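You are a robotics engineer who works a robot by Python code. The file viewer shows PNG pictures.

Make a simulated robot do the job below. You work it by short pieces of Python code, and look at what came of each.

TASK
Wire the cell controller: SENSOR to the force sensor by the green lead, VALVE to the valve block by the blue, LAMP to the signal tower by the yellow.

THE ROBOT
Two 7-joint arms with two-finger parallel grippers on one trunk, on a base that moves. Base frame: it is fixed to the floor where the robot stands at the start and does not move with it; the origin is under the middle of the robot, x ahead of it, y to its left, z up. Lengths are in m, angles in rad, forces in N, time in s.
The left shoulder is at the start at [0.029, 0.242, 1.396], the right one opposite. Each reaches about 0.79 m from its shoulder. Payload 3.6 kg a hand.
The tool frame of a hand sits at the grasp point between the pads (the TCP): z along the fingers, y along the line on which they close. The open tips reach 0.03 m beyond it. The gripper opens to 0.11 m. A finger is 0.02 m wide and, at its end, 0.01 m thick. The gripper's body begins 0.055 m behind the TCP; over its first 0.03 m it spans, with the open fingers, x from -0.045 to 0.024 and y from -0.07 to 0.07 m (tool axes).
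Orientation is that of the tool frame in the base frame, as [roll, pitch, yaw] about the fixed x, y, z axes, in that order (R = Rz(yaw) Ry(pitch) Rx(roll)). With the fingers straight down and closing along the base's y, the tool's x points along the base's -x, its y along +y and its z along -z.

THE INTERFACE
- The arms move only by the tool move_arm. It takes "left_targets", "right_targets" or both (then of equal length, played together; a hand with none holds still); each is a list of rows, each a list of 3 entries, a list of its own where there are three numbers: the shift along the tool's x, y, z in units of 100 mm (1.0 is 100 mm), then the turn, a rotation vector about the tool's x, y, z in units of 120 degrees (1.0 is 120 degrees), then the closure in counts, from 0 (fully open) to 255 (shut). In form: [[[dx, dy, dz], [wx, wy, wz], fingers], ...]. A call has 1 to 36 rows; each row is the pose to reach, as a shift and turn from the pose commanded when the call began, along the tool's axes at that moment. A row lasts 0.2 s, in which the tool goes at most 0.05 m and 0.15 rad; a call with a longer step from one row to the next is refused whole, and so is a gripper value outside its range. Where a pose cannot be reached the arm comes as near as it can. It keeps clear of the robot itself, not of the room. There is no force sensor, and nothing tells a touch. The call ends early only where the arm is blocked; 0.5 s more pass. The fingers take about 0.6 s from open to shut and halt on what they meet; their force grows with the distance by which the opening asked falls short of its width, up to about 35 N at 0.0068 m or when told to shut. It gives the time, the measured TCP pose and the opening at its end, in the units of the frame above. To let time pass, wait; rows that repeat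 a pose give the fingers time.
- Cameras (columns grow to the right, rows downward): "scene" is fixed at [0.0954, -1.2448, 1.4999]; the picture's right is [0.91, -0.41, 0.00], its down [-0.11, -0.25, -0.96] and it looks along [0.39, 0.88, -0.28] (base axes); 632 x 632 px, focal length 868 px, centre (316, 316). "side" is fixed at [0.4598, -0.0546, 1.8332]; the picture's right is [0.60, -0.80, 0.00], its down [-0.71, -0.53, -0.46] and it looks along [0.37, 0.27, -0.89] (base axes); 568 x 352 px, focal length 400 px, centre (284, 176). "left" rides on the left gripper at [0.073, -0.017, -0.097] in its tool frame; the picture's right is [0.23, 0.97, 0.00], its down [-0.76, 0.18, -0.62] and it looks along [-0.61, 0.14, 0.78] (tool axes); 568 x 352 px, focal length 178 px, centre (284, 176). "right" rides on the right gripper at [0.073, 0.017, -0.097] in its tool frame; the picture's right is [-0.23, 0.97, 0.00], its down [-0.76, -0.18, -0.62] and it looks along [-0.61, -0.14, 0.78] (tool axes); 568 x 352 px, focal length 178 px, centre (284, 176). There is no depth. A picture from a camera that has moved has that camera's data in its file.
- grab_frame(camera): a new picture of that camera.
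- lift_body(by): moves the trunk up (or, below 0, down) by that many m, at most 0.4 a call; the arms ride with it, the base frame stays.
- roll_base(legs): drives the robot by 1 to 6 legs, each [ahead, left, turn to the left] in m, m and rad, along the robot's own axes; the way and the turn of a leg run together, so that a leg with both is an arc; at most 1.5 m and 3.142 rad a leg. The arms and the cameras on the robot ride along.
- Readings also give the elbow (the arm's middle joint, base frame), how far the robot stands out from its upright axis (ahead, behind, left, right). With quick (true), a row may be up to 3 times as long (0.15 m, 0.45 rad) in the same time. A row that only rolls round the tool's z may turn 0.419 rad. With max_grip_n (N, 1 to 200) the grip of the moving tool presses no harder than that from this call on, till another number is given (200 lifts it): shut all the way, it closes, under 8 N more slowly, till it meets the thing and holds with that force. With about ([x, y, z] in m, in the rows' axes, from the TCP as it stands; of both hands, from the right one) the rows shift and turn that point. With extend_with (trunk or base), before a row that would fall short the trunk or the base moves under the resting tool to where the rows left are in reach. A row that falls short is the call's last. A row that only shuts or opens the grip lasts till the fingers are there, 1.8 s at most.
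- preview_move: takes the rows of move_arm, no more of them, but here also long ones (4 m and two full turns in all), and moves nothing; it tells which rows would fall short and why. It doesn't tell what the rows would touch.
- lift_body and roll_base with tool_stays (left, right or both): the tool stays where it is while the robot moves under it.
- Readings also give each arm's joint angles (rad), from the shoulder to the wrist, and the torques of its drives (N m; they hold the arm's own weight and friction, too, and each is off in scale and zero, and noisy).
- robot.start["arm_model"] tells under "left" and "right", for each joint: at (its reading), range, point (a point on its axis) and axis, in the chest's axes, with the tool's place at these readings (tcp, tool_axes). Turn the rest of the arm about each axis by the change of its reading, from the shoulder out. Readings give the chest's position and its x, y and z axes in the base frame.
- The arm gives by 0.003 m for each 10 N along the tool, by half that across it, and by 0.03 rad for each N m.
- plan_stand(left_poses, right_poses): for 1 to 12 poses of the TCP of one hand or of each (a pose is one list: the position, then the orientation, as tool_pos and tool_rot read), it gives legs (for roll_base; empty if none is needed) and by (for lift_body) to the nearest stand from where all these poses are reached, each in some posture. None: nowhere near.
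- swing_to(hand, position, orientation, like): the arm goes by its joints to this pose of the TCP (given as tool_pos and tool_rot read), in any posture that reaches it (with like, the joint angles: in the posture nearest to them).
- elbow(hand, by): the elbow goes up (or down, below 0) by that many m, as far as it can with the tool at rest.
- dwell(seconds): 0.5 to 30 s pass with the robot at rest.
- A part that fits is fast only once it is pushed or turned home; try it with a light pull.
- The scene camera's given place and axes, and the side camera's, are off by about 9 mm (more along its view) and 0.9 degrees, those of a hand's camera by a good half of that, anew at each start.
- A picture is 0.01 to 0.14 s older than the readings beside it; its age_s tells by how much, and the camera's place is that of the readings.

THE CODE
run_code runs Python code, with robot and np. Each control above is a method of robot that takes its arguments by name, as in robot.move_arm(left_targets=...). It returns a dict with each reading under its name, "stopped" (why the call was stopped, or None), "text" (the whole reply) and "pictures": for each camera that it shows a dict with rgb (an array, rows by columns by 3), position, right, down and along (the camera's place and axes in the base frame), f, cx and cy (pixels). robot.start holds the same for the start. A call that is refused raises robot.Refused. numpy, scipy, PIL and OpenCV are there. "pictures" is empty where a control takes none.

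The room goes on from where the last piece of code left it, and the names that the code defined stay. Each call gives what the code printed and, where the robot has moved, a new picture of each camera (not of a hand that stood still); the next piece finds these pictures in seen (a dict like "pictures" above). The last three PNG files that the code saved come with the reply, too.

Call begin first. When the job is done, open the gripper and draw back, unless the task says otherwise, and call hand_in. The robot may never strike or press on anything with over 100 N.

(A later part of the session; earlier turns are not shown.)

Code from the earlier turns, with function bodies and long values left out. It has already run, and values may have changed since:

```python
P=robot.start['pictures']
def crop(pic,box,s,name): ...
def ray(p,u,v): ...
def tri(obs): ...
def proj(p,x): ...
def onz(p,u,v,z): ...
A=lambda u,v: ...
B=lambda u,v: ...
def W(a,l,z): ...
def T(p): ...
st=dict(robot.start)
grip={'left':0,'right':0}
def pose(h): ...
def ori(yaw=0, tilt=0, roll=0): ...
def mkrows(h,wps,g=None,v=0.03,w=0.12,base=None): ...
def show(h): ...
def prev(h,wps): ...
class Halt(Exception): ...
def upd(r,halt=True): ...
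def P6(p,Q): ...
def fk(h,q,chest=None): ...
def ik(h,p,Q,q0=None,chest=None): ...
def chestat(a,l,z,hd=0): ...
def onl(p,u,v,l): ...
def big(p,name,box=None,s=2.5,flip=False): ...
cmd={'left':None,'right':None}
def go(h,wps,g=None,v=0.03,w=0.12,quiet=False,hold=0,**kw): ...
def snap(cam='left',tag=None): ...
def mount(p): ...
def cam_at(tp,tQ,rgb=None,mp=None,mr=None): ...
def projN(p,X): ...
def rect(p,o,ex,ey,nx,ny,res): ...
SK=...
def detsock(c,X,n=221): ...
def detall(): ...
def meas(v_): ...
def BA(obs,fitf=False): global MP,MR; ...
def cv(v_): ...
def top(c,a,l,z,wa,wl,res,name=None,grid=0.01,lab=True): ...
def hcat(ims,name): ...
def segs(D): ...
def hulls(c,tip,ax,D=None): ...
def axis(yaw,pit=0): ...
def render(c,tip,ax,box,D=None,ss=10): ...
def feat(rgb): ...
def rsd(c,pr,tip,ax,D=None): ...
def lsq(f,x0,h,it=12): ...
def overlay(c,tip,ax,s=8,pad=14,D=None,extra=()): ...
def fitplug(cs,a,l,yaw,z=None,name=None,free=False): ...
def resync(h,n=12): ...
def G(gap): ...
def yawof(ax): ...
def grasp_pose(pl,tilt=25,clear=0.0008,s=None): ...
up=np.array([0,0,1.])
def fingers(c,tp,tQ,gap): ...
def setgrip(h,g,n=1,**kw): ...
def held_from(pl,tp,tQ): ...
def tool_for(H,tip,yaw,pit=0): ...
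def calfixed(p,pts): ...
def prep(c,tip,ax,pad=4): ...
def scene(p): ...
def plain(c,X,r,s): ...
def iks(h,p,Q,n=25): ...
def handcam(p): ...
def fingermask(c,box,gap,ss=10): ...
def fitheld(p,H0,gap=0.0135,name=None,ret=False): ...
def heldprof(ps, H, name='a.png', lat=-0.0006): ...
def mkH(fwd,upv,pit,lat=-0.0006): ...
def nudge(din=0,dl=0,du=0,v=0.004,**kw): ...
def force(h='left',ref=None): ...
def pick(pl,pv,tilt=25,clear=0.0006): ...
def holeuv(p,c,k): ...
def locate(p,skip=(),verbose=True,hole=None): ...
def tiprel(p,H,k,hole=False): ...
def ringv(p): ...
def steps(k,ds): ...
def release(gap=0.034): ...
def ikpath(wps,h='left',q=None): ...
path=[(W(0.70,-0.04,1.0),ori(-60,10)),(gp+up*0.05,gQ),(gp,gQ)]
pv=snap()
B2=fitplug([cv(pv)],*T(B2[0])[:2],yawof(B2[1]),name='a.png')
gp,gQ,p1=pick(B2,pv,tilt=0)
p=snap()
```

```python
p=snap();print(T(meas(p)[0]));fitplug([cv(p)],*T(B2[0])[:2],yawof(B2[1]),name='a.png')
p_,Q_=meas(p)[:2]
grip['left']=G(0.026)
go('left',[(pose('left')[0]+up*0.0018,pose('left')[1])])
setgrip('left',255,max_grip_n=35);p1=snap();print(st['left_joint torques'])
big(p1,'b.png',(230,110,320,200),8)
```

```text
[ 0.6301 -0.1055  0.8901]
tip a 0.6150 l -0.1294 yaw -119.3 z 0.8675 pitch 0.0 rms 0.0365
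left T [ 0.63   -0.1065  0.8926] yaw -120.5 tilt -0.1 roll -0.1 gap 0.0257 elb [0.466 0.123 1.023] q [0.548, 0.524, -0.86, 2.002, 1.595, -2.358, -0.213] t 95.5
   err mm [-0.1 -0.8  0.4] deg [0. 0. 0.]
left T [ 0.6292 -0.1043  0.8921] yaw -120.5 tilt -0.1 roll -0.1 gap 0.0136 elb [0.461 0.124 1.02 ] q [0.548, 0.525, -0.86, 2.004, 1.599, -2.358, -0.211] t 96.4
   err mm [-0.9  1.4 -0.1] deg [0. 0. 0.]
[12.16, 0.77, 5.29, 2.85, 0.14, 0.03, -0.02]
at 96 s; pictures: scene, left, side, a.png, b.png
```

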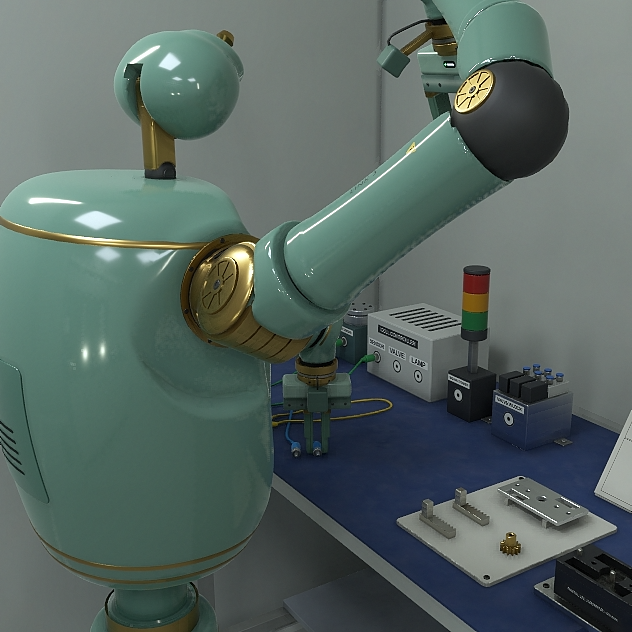

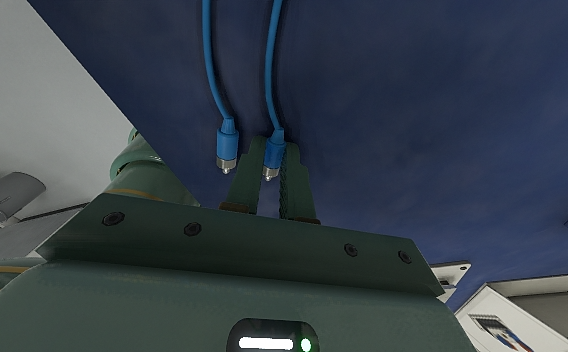

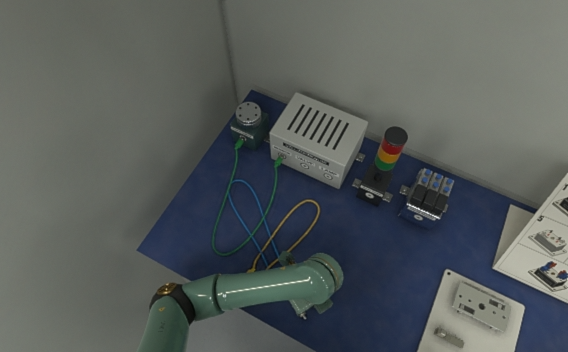

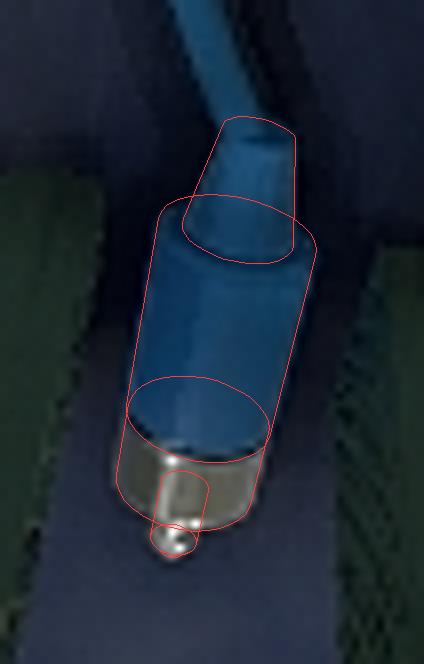

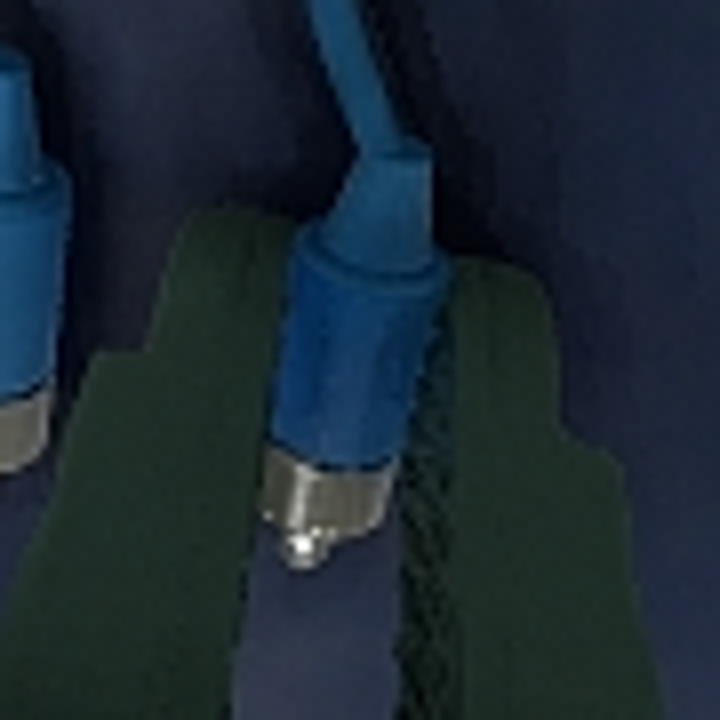

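```python
gp,gQ=cmd['left']
go('left',[(gp+up*0.04+W(0.005,0.008,0),gQ),(W(0.72,-0.10,0.95),ori(-90,0)),(W(0.79,-0.06,0.95),ori(-45,0)),(W(0.815,0.004,0.925),ori(0,0))],v=0.02,w=0.1)
p=snap();locate(p);top(cv(p),0.76,0.02,0.863,0.3,0.4,0.0004,'a.png',grid=0.05)
```

```text
left T [0.8142 0.004  0.926 ] yaw 0.1 tilt -0.0 roll -0.2 gap 0.0136 elb [0.548 0.119 1.097] q [0.934, 0.497, -0.756, 1.271, 1.58, -2.117, 1.199] t 101.8
   err mm [-0.8  0.   1. ] deg [-0.21 -0.    0.15]
  located by [] vs cmd mm [-0.8  0.5  0.7] [-0.09 -0.01  0.06]
at 102 s; pictures: scene, left, side, a.png
```

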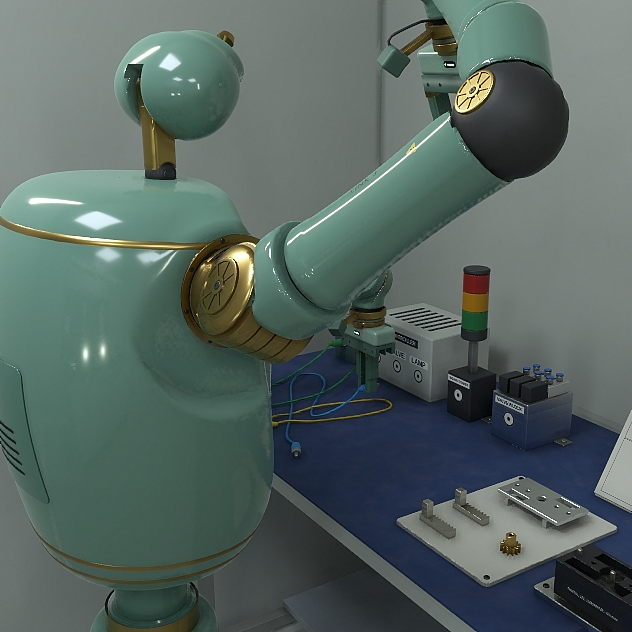

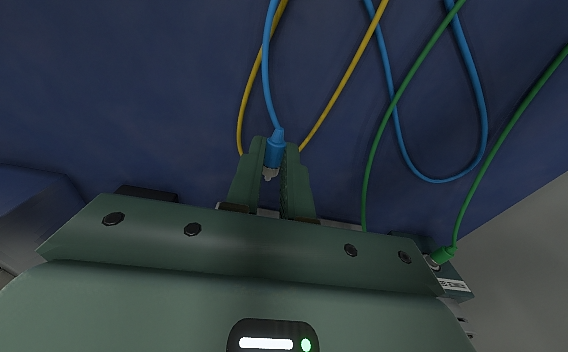

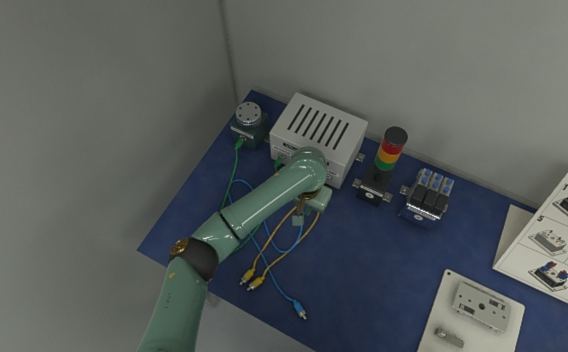

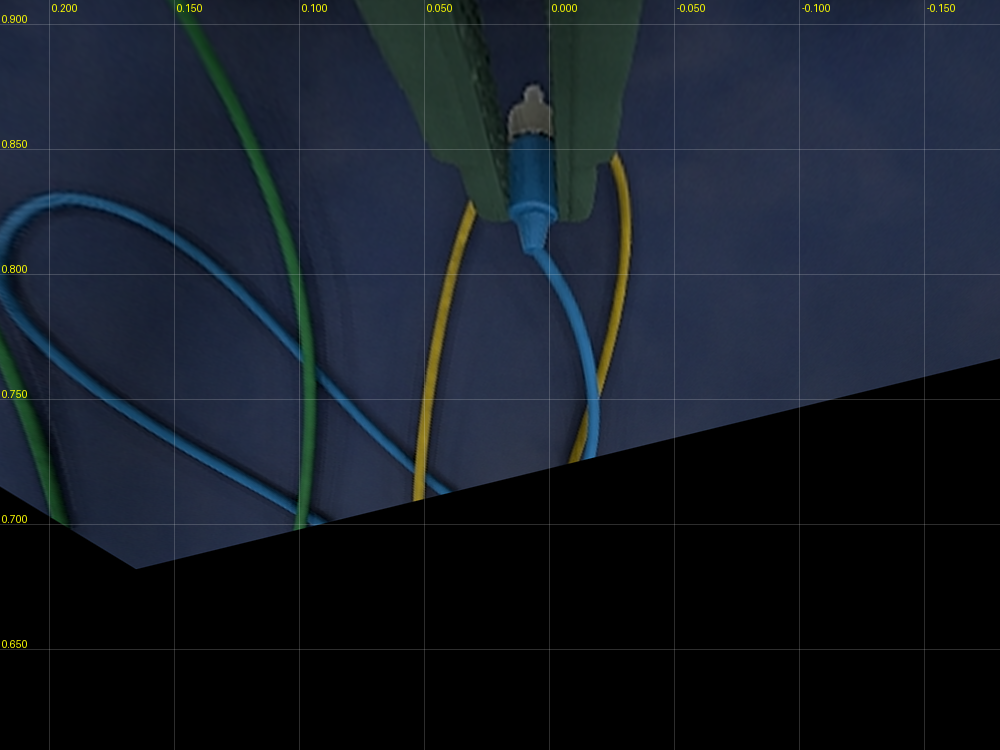

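```python
go('left',[(W(0.815,0.006,0.8930),ori(3,0))],v=0.01)
setgrip('left',G(0.026),quiet=True)
go('left',[(W(0.815,0.006,0.96),ori(3,0))],v=0.015,quiet=True)
go('left',[(W(0.76,0.02,1.0),ori(10,-5))],g=0);pa=snap()
go('left',[(W(0.66,0.02,0.99),ori(10,-5))]);pb=snap()
hcat([top(cv(pa),0.71,0.03,0.864,0.36,0.3,0.0004,grid=0.05),top(cv(pb),0.71,0.03,0.864,0.36,0.3,0.0004,grid=0.05)],'a.png')
```

```text
left T [0.815  0.007  0.8927] yaw 3.1 tilt -0.1 roll -0.0 gap 0.0136 elb [0.545 0.109 1.086] q [0.899, 0.469, -0.757, 1.192, 1.484, -2.009, 1.152] t 102.9
   err mm [-0.   1.  -0.3] deg [-0.04  0.11  0.07]
left T [0.7586 0.0198 0.9983] yaw 10.0 tilt -4.9 roll -0.3 gap 0.1101 elb [0.53  0.175 1.131] q [1.014, 0.717, -0.848, 1.587, 2.058, -2.384, 1.742] t 106.2
   err mm [-1.4 -0.2 -1.7] deg [-0.29 -0.18  0.03]
left T [0.659  0.0208 0.9891] yaw 10.0 tilt -4.9 roll -0.2 gap 0.1101 elb [0.475 0.225 1.133] q [0.841, 0.949, -0.85, 2.023, 2.072, -2.265, 1.894] t 107.4
   err mm [-1.   0.8 -0.9] deg [-0.18 -0.16  0.02]
at 107 s; pictures: scene, left, side, a.png
```

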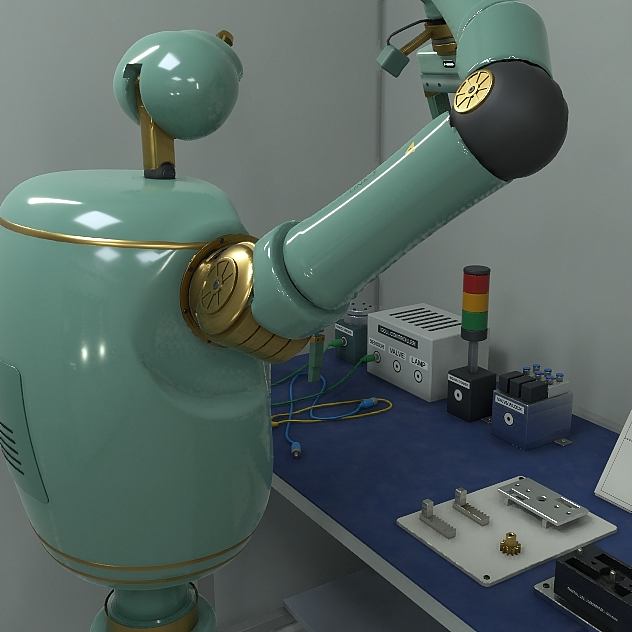

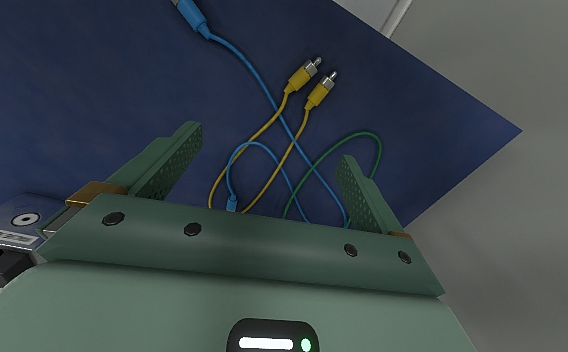

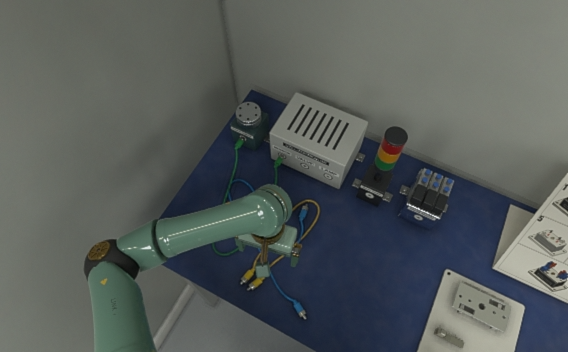

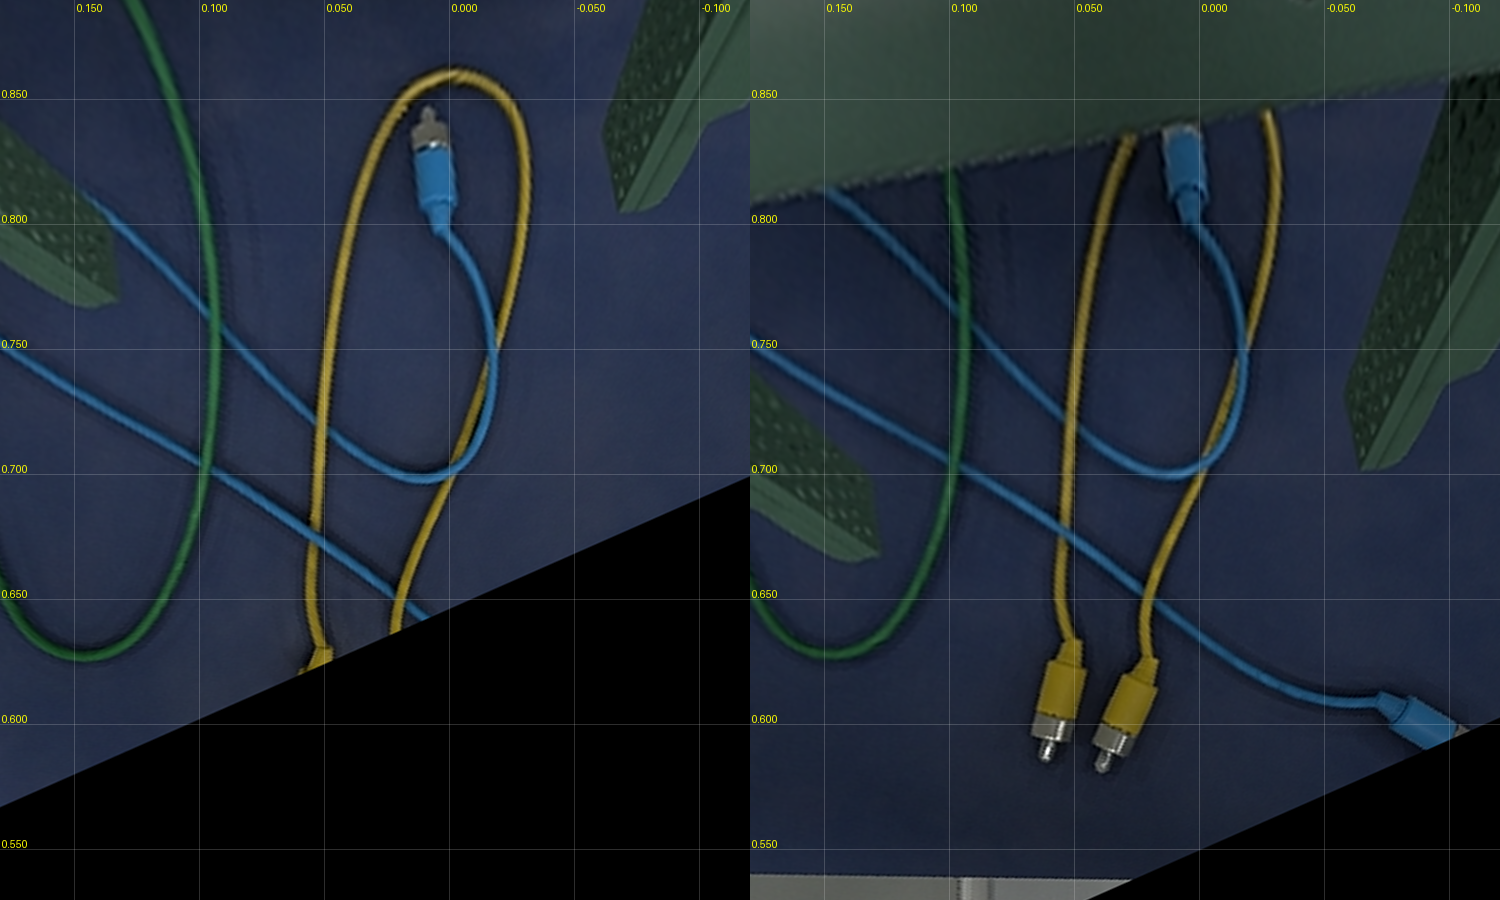

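```python
Y2=fitplug([cv(pb)],0.581,0.039,155,name='a.png')
Y1=fitplug([cv(pb)],0.585,0.062,168)
gp,gQ=grasp_pose(Y2,0,s=0.034)
path=[(W(0.67,0.0,0.99),ori(-90,0)),(W(0.63,0.02,0.96),ori(-170,0)),(gp+up*0.04,gQ)]
prev('left',path+[(gp,gQ),(W(0.64,-0.02,1.0),ori(-150,0)),(W(0.72,-0.1,1.1),ori(-60,0)),(W(0.76,-0.12,1.25),ori(0,35)),(W(0.78,-0.12,1.42),ori(0,70))])
```

```text
tip a 0.5820 l 0.0395 yaw 155.2 z 0.8675 pitch 0.0 rms 0.0304
tip a 0.5859 l 0.0613 yaw 165.7 z 0.8675 pitch 0.0 rms 0.0282
left hand would fall short: row 13, 14, 15, 16, 17, 18, 19, 20 (row 13: joint 3, 7 at its end (1 is at the shoulder); short by 0.004 m and 1.658 rad; another posture of the arm reaches the last pose; with extend_with the robot looks for a place from which the rows are in reach)
at 107 s; pictures: scene, side, a.png
```

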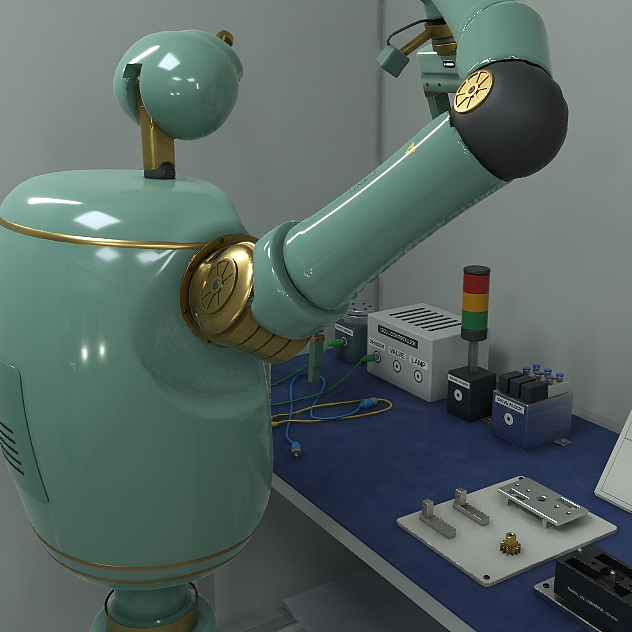

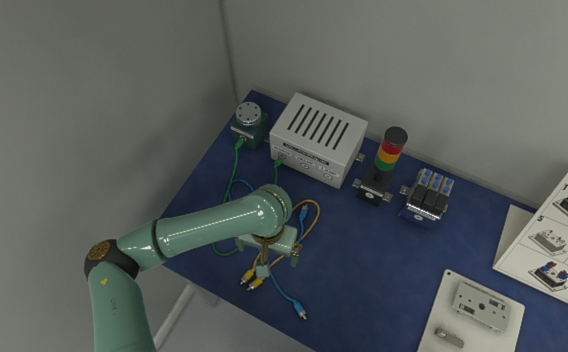

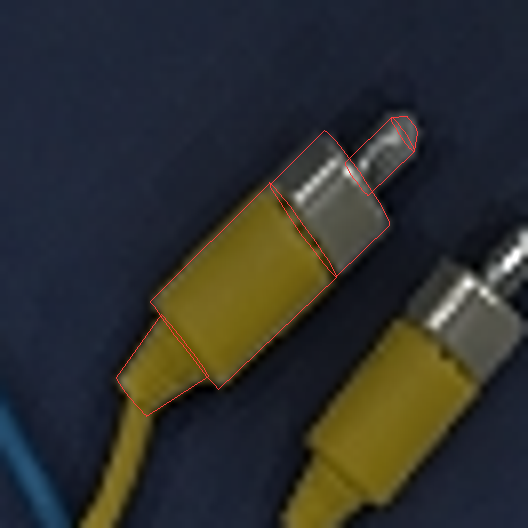

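```python
_mk=mkrows
def mkrows(*a,**k):
    rows=_mk(*a,**k);assert max(np.linalg.norm(r[1]) for r in rows)*120<168;return rows
prev('left',path[:1]);go('left',path[:1],g=G(0.021),w=0.14)
prev('left',path[1:]+[(gp,gQ)]);ikpath(path[1:]+[(gp,gQ)])
```

```text
every row is in reach
left T [0.6696 0.0006 0.9899] yaw -90.0 tilt 0.2 roll 0.1 gap 0.0212 elb [0.477 0.198 1.098] q [0.721, 0.812, -0.682, 2.056, 2.037, -2.468, 0.281] t 110.3
   err mm [-0.4  0.6 -0.1] deg [-0.17 -0.15 -0.05]
every row is in reach
[ 0.36  0.68 -0.34  2.16  2.11 -2.83 -0.99] 0.0 0.0 elb [0.42 0.18 1.03]
[ 0.2   0.59 -0.23  2.18  1.95 -2.83 -1.73] 0.0 0.0 elb [0.38 0.15 1.01]
[ 0.1   0.4  -0.12  2.1   1.63 -2.74 -2.04] 0.0 0.0 elb [0.35 0.11 0.98]
at 110 s; pictures: scene, left, side
```

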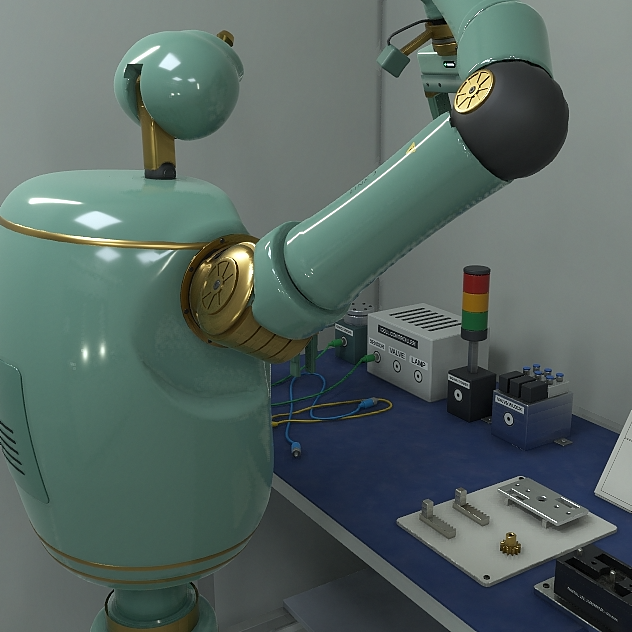

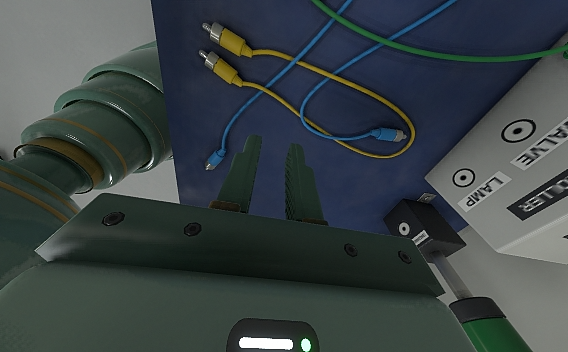

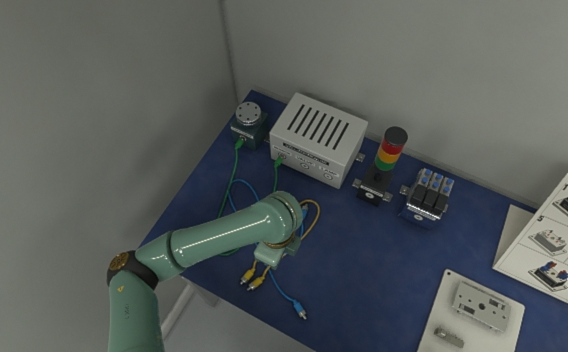

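```python
go('left',path[1:2]+[(gp+up*0.025,gQ)],w=0.14)
pv=snap()
Y2=fitplug([cv(pv)],*T(Y2[0])[:2],yawof(Y2[1]),name='a.png');print(T(meas(pv)[0]-pv['cmd'][0]))
```

```text
left T [0.611  0.0264 0.9162] yaw 155.0 tilt 0.2 roll 0.2 gap 0.0212 elb [0.384 0.191 1.036] q [0.232, 0.74, -0.375, 2.154, 1.717, -2.419, -1.958] t 113.6
   err mm [-1.9  1.2  0.4] deg [-0.11  0.24 -0.17]
tip a 0.5802 l 0.0411 yaw 155.4 z 0.8675 pitch 0.0 rms 0.0426
[-0.0016  0.0009  0.0006]
at 114 s; pictures: scene, left, side, a.png
```

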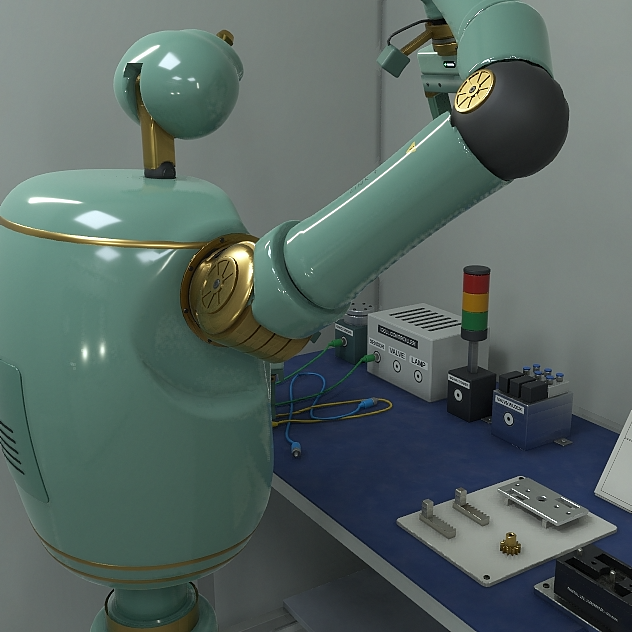

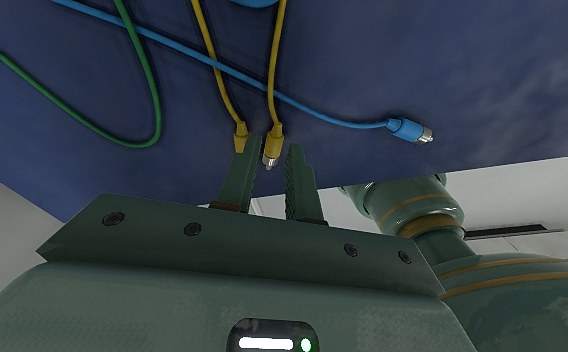

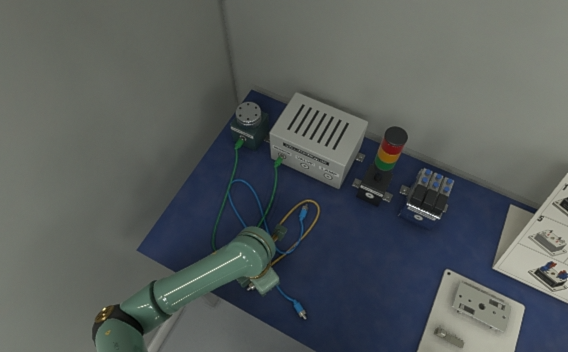

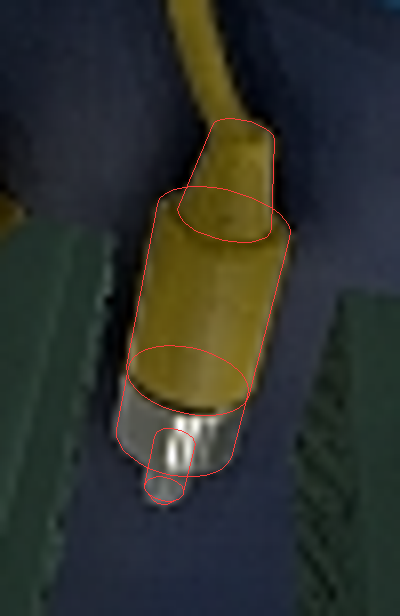

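```python
off=meas(pv)[0]-pv['cmd'][0];off[2]=0
gp,gQ=grasp_pose(Y2,0,clear=0.002,s=0.032);gp=gp-off+gQ@np.array([0,0.002,0])
go('left',[(gp+up*0.018,gQ),(gp,gQ)],v=0.004)
p0=snap()
setgrip('left',255,max_grip_n=35);p1=snap()
hcat([plain(cv(p0),gp,45,6),plain(cv(p1),gp,45,6)],'a.png')
```

```text
left T [0.6106 0.0241 0.8907] yaw 155.2 tilt 0.1 roll 0.3 gap 0.0212 elb [0.37  0.173 1.02 ] q [0.171, 0.668, -0.34, 2.105, 1.592, -2.379, -2.061] t 115.3
   err mm [ 0.6 -0.9 -1.3] deg [-0.24  0.24 -0.24]
left T [0.6103 0.0247 0.8911] yaw 155.2 tilt 0.1 roll 0.3 gap 0.0137 elb [0.367 0.176 1.018] q [0.171, 0.67, -0.34, 2.107, 1.593, -2.379, -2.059] t 116.0
   err mm [ 0.3 -0.4 -0.9] deg [-0.24  0.24 -0.24]
at 116 s; pictures: scene, left, side, a.png
```

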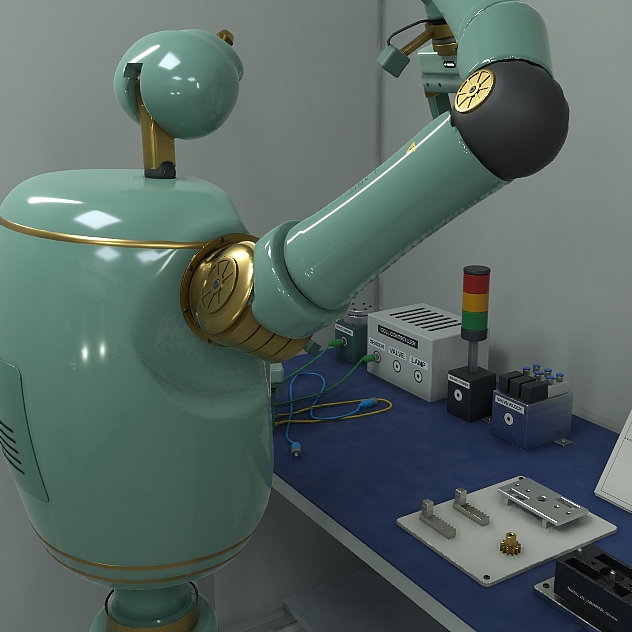

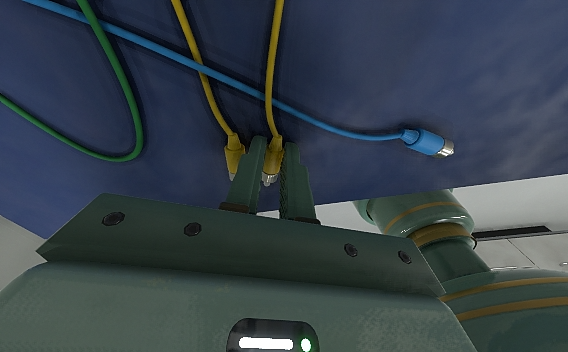

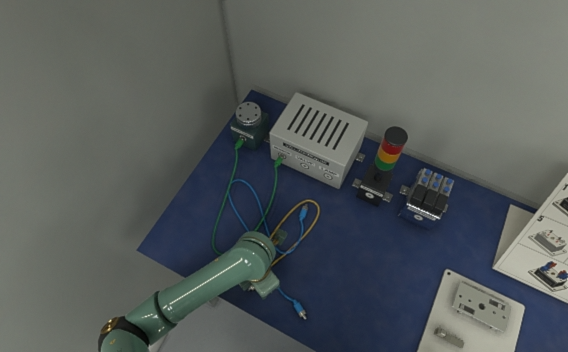

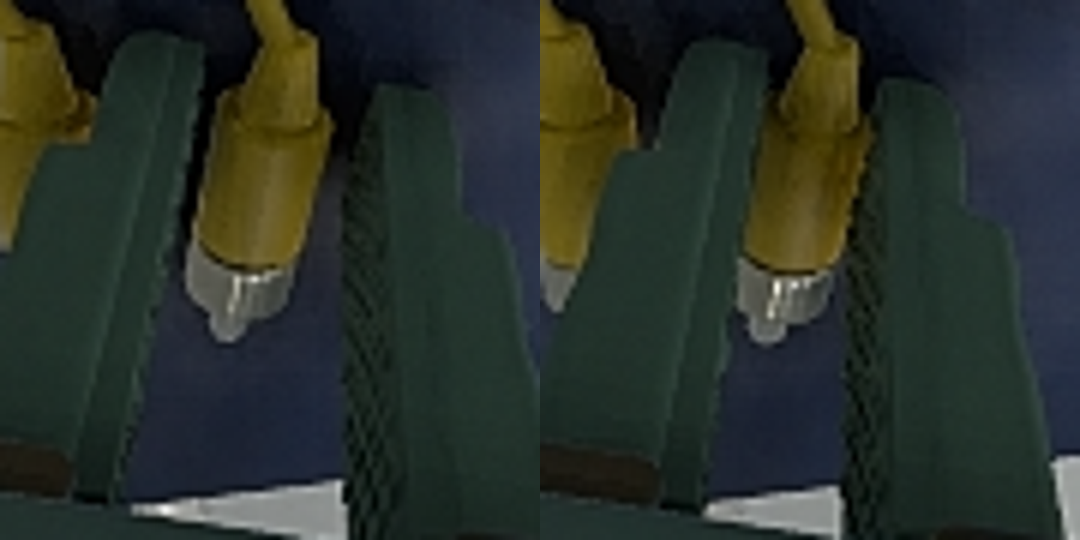

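```python
go('left',[(gp+up*0.03,gQ),(W(0.625,-0.06,0.93),ori(-170,0)),(W(0.68,-0.16,0.95),ori(-120,0))],v=0.015,w=0.1)
```

```text
left T [ 0.681  -0.1588  0.9508] yaw -120.2 tilt 0.2 roll 0.2 gap 0.0137 elb [0.541 0.083 1.07 ] q [0.876, 0.407, -1.012, 1.845, 1.826, -2.407, -0.045] t 120.9
   err mm [1.  1.2 0.8] deg [-0.3  -0.06 -0.18]
at 121 s; pictures: scene, left, side
```

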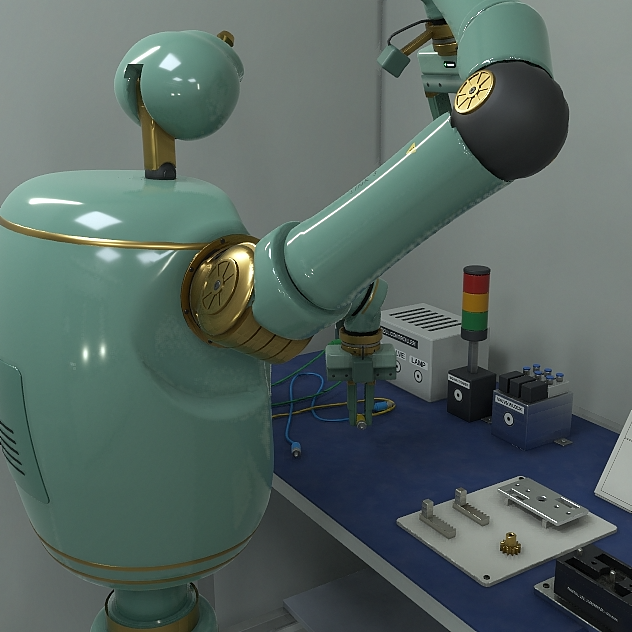

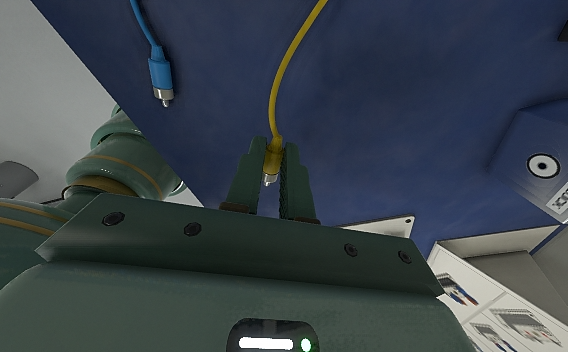

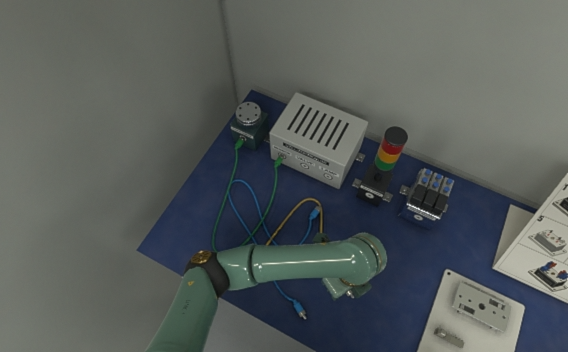

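```python
path=[(W(0.77,-0.13,1.06),ori(-70,0)),(W(0.80,-0.08,1.20),ori(-30,30))]
prev('left',path+[(W(0.82,-0.06,1.42),ori(-10,70))])
go('left',path,v=0.015,w=0.1)
crop(snap('scene'),(260,240,460,470),5,'a.png')
```

```text
every row is in reach
left T [ 0.7994 -0.0787  1.1995] yaw -29.9 tilt 30.2 roll -0.1 gap 0.0137 elb [0.569 0.168 1.211] q [1.363, 0.691, -0.843, 1.841, 1.913, -2.061, 1.14] t 125.9
   err mm [-0.6  1.3 -0.5] deg [-0.21 -0.1   0.1 ]
at 126 s; pictures: scene, left, side, a.png
```

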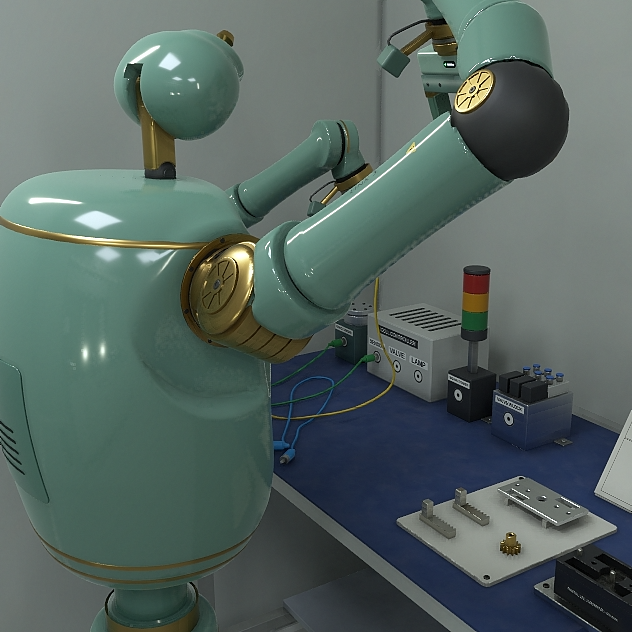

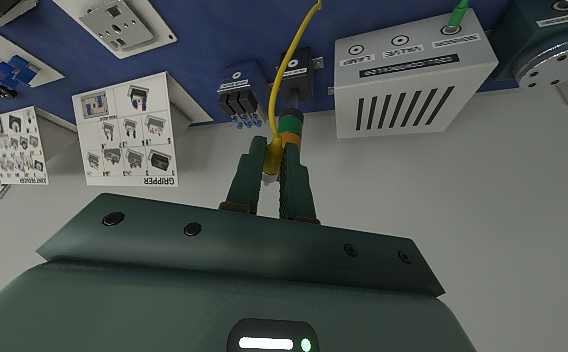

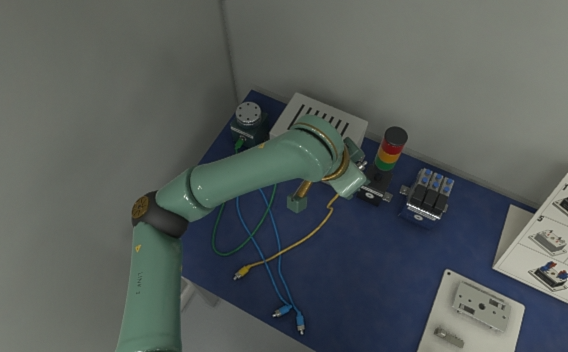

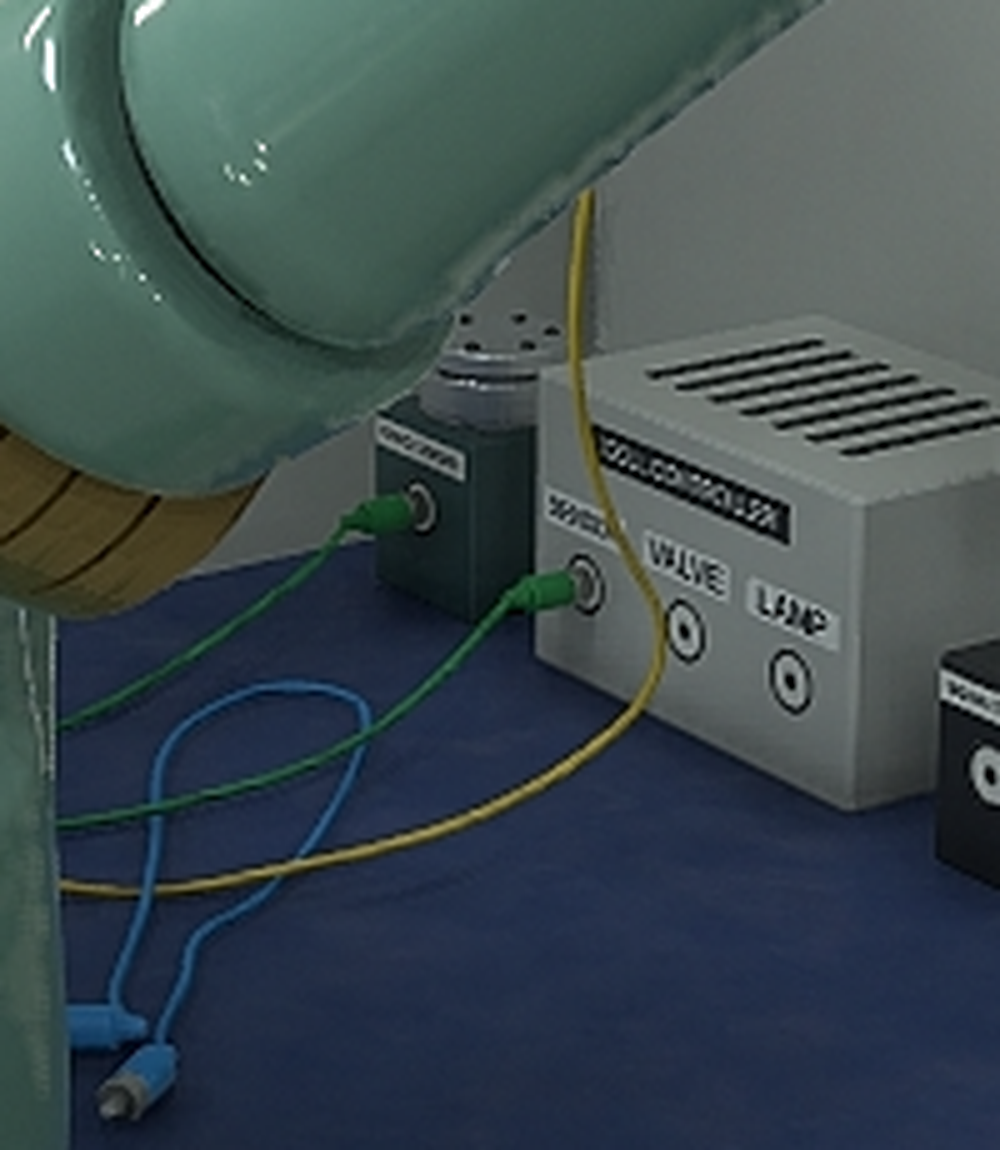

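```python
D0=dict(P['side'])
sd={'fs':(238,261),'SENSOR':(415,341),'VALVE':(516,386),'LAMP':(620,435),'tower':(808,519),'vb':(1027,618)}
ptsD=[(SK[k],np.array(B(*sd[k])[1:]),0.3) for k in SK]+[(W(0.618,-0.1322,0.8675),np.array(B(583,1032)[1:]),0.5),(W(0.5767,0.0184,0.8675),np.array(B(290,971)[1:]),0.5),(W(0.8635,0.2804,0.8675),np.array(B(146,348)[1:]),0.7)]
DC=calfixed(D0,ptsD)
def sidetop(name='b.png',a=0.73,l=0.0,wa=0.46,wl=0.72,res=0.0006):
    p=snap('side');top(dict(DC,rgb=p['rgb']),a,l,0.865,wa,wl,res,name,grid=0.05);return dict(DC,rgb=p['rgb'])
_=sidetop()
```

```text
[ 0.0015 -0.0006  0.0022  0.0051 -0.0006 -0.0028] [ 0.2 -0.3 -0.6 -0.3 -0.   0.5  0.5 -0.6 -0.1  0.1 -0.   0.5  0.4 -0.1  0.  -0.6 -0.7  1.2]
at 127 s; pictures: b.png
```

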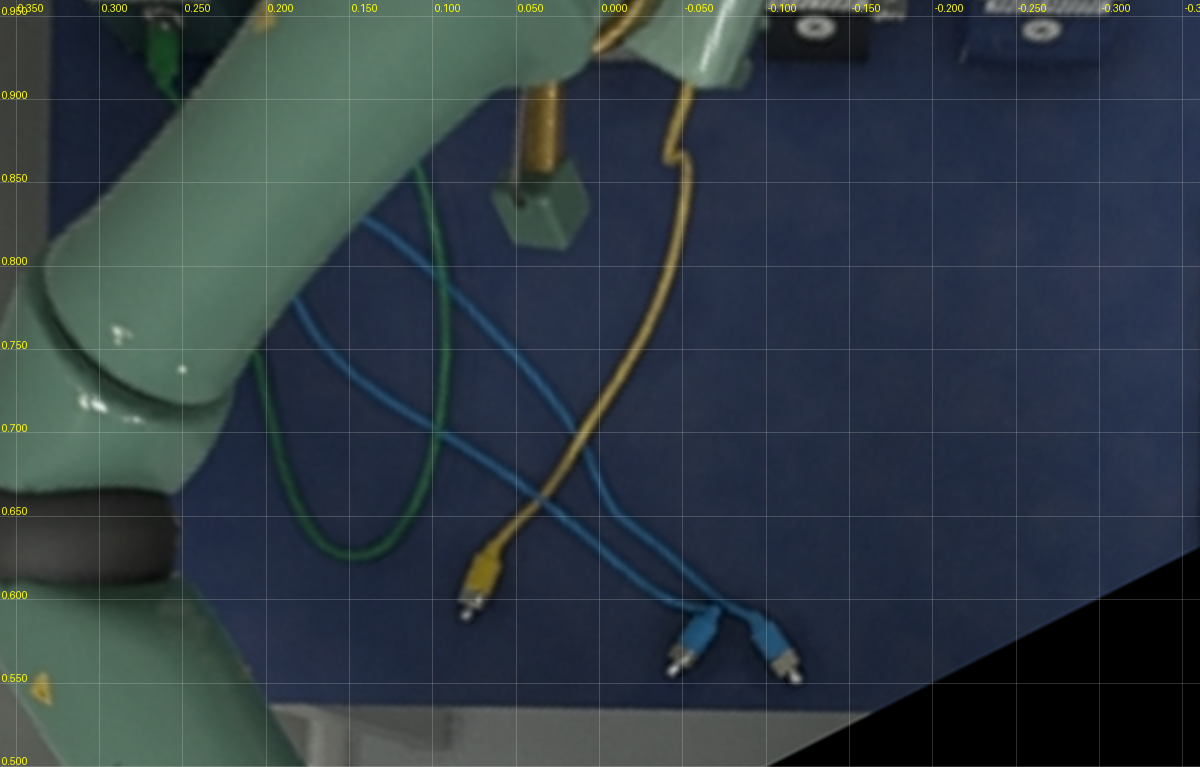

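```python
go('left',[(W(0.83,-0.09,1.29),ori(-25,50))],v=0.008,w=0.06)
_=sidetop()
crop(snap('scene'),(260,290,440,490),5,'a.png')
```

```text
left T [ 0.8276 -0.0887  1.2898] yaw -25.0 tilt 50.2 roll -0.1 gap 0.0137 elb [0.578 0.153 1.214] q [1.374, 0.627, -0.677, 1.866, 1.641, -1.925, 1.114] t 129.9
   err mm [-2.4  1.3 -0.2] deg [-0.2  -0.12 -0.  ]
at 130 s; pictures: scene, left, side, b.png, a.png
```

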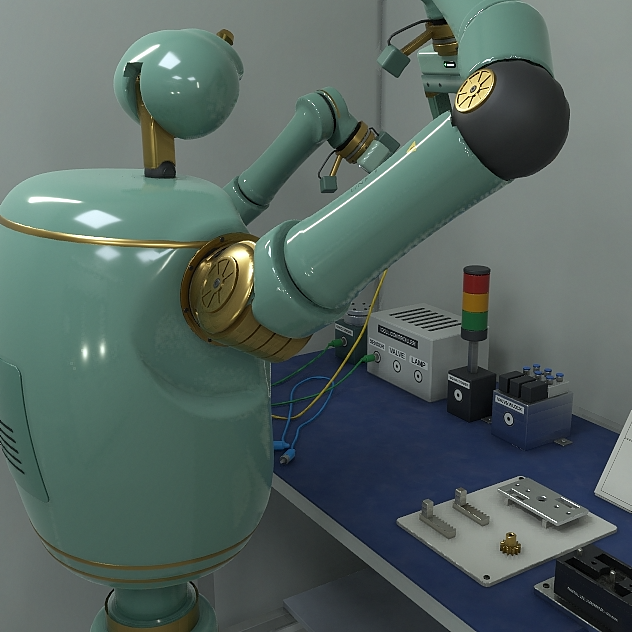

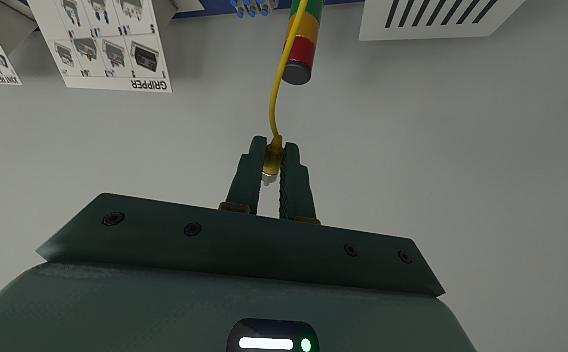

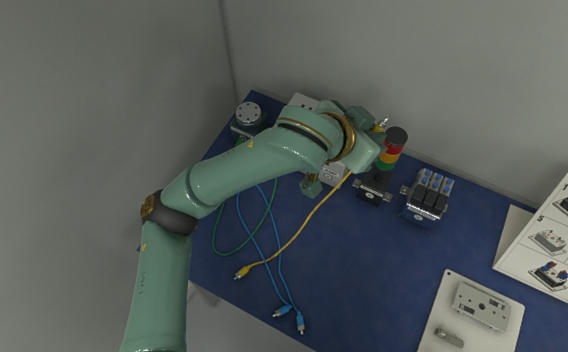

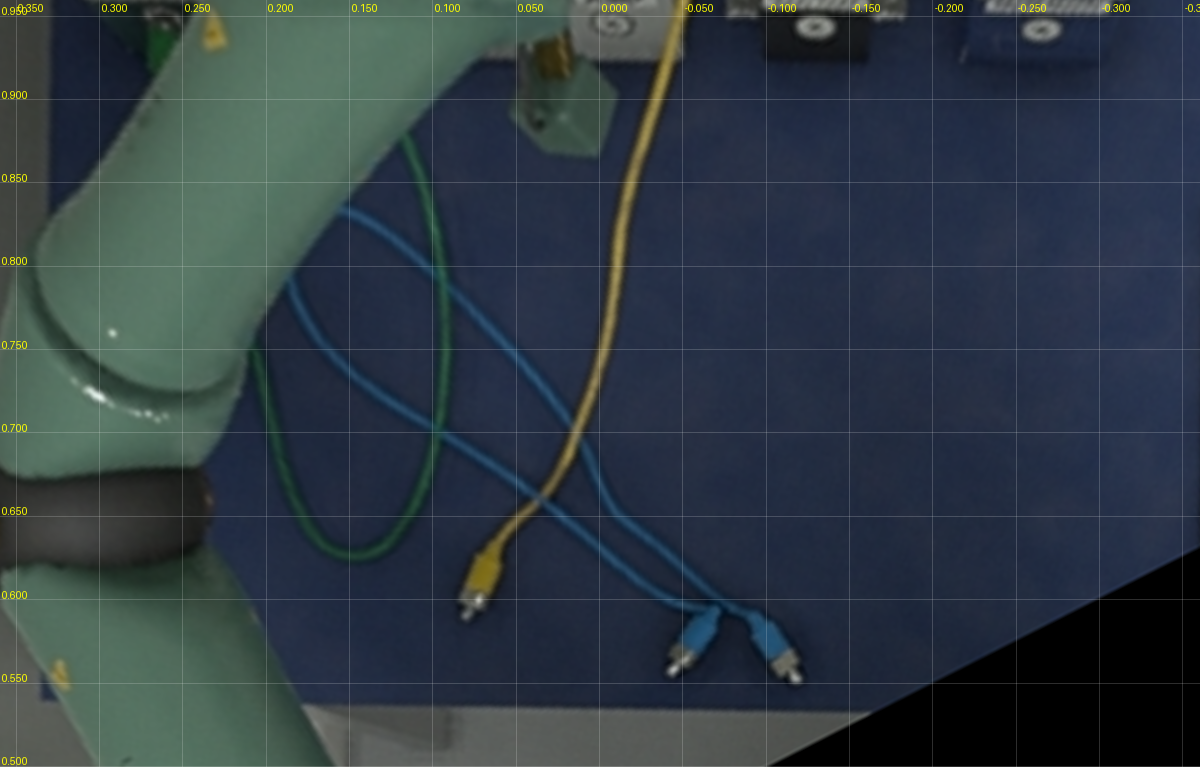

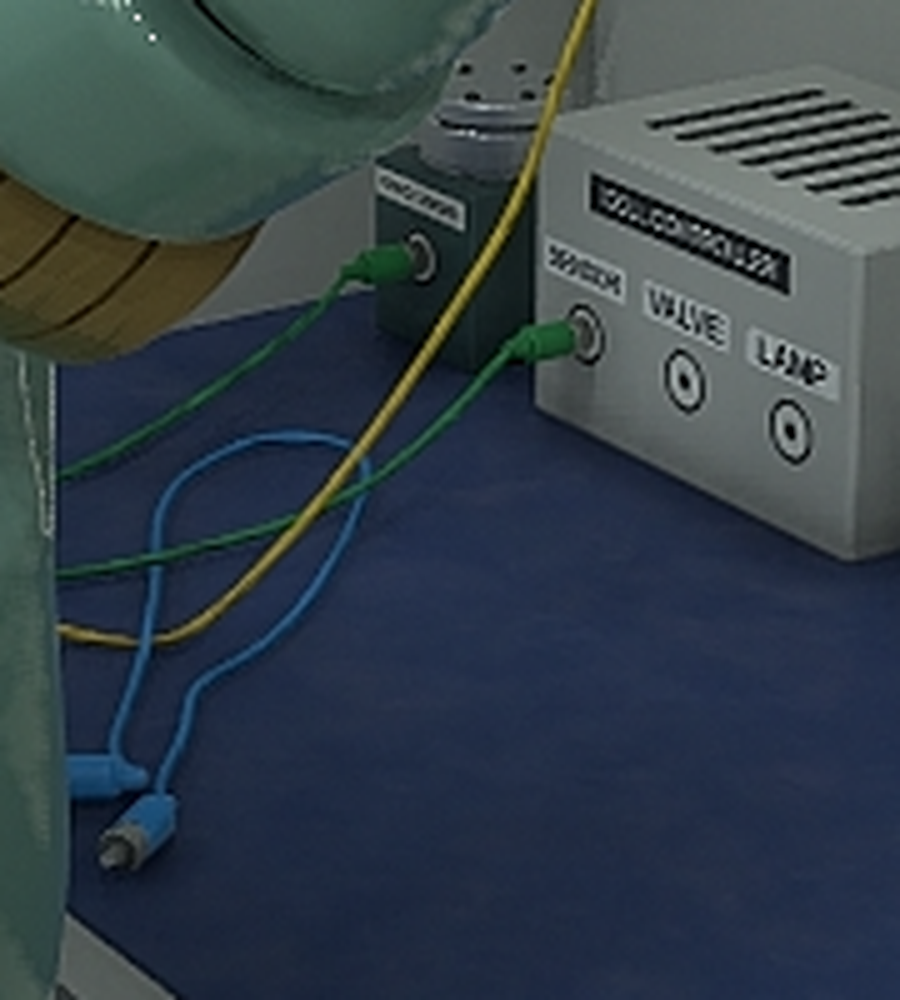

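```python
go('left',[(W(0.85,-0.09,1.36),ori(-25,55))],v=0.007,w=0.06)
_=sidetop()
crop(snap('scene'),(260,290,440,490),5,'a.png')
```

```text
left T [ 0.8478 -0.088   1.3604] yaw -25.1 tilt 54.8 roll -0.1 gap 0.0137 elb [0.596 0.135 1.256] q [1.52, 0.562, -0.654, 1.709, 1.649, -1.92, 1.038] t 132.6
   err mm [-2.2  2.   0.4] deg [-0.01  0.19 -0.08]
at 134 s; pictures: scene, left, side, b.png, a.png
```

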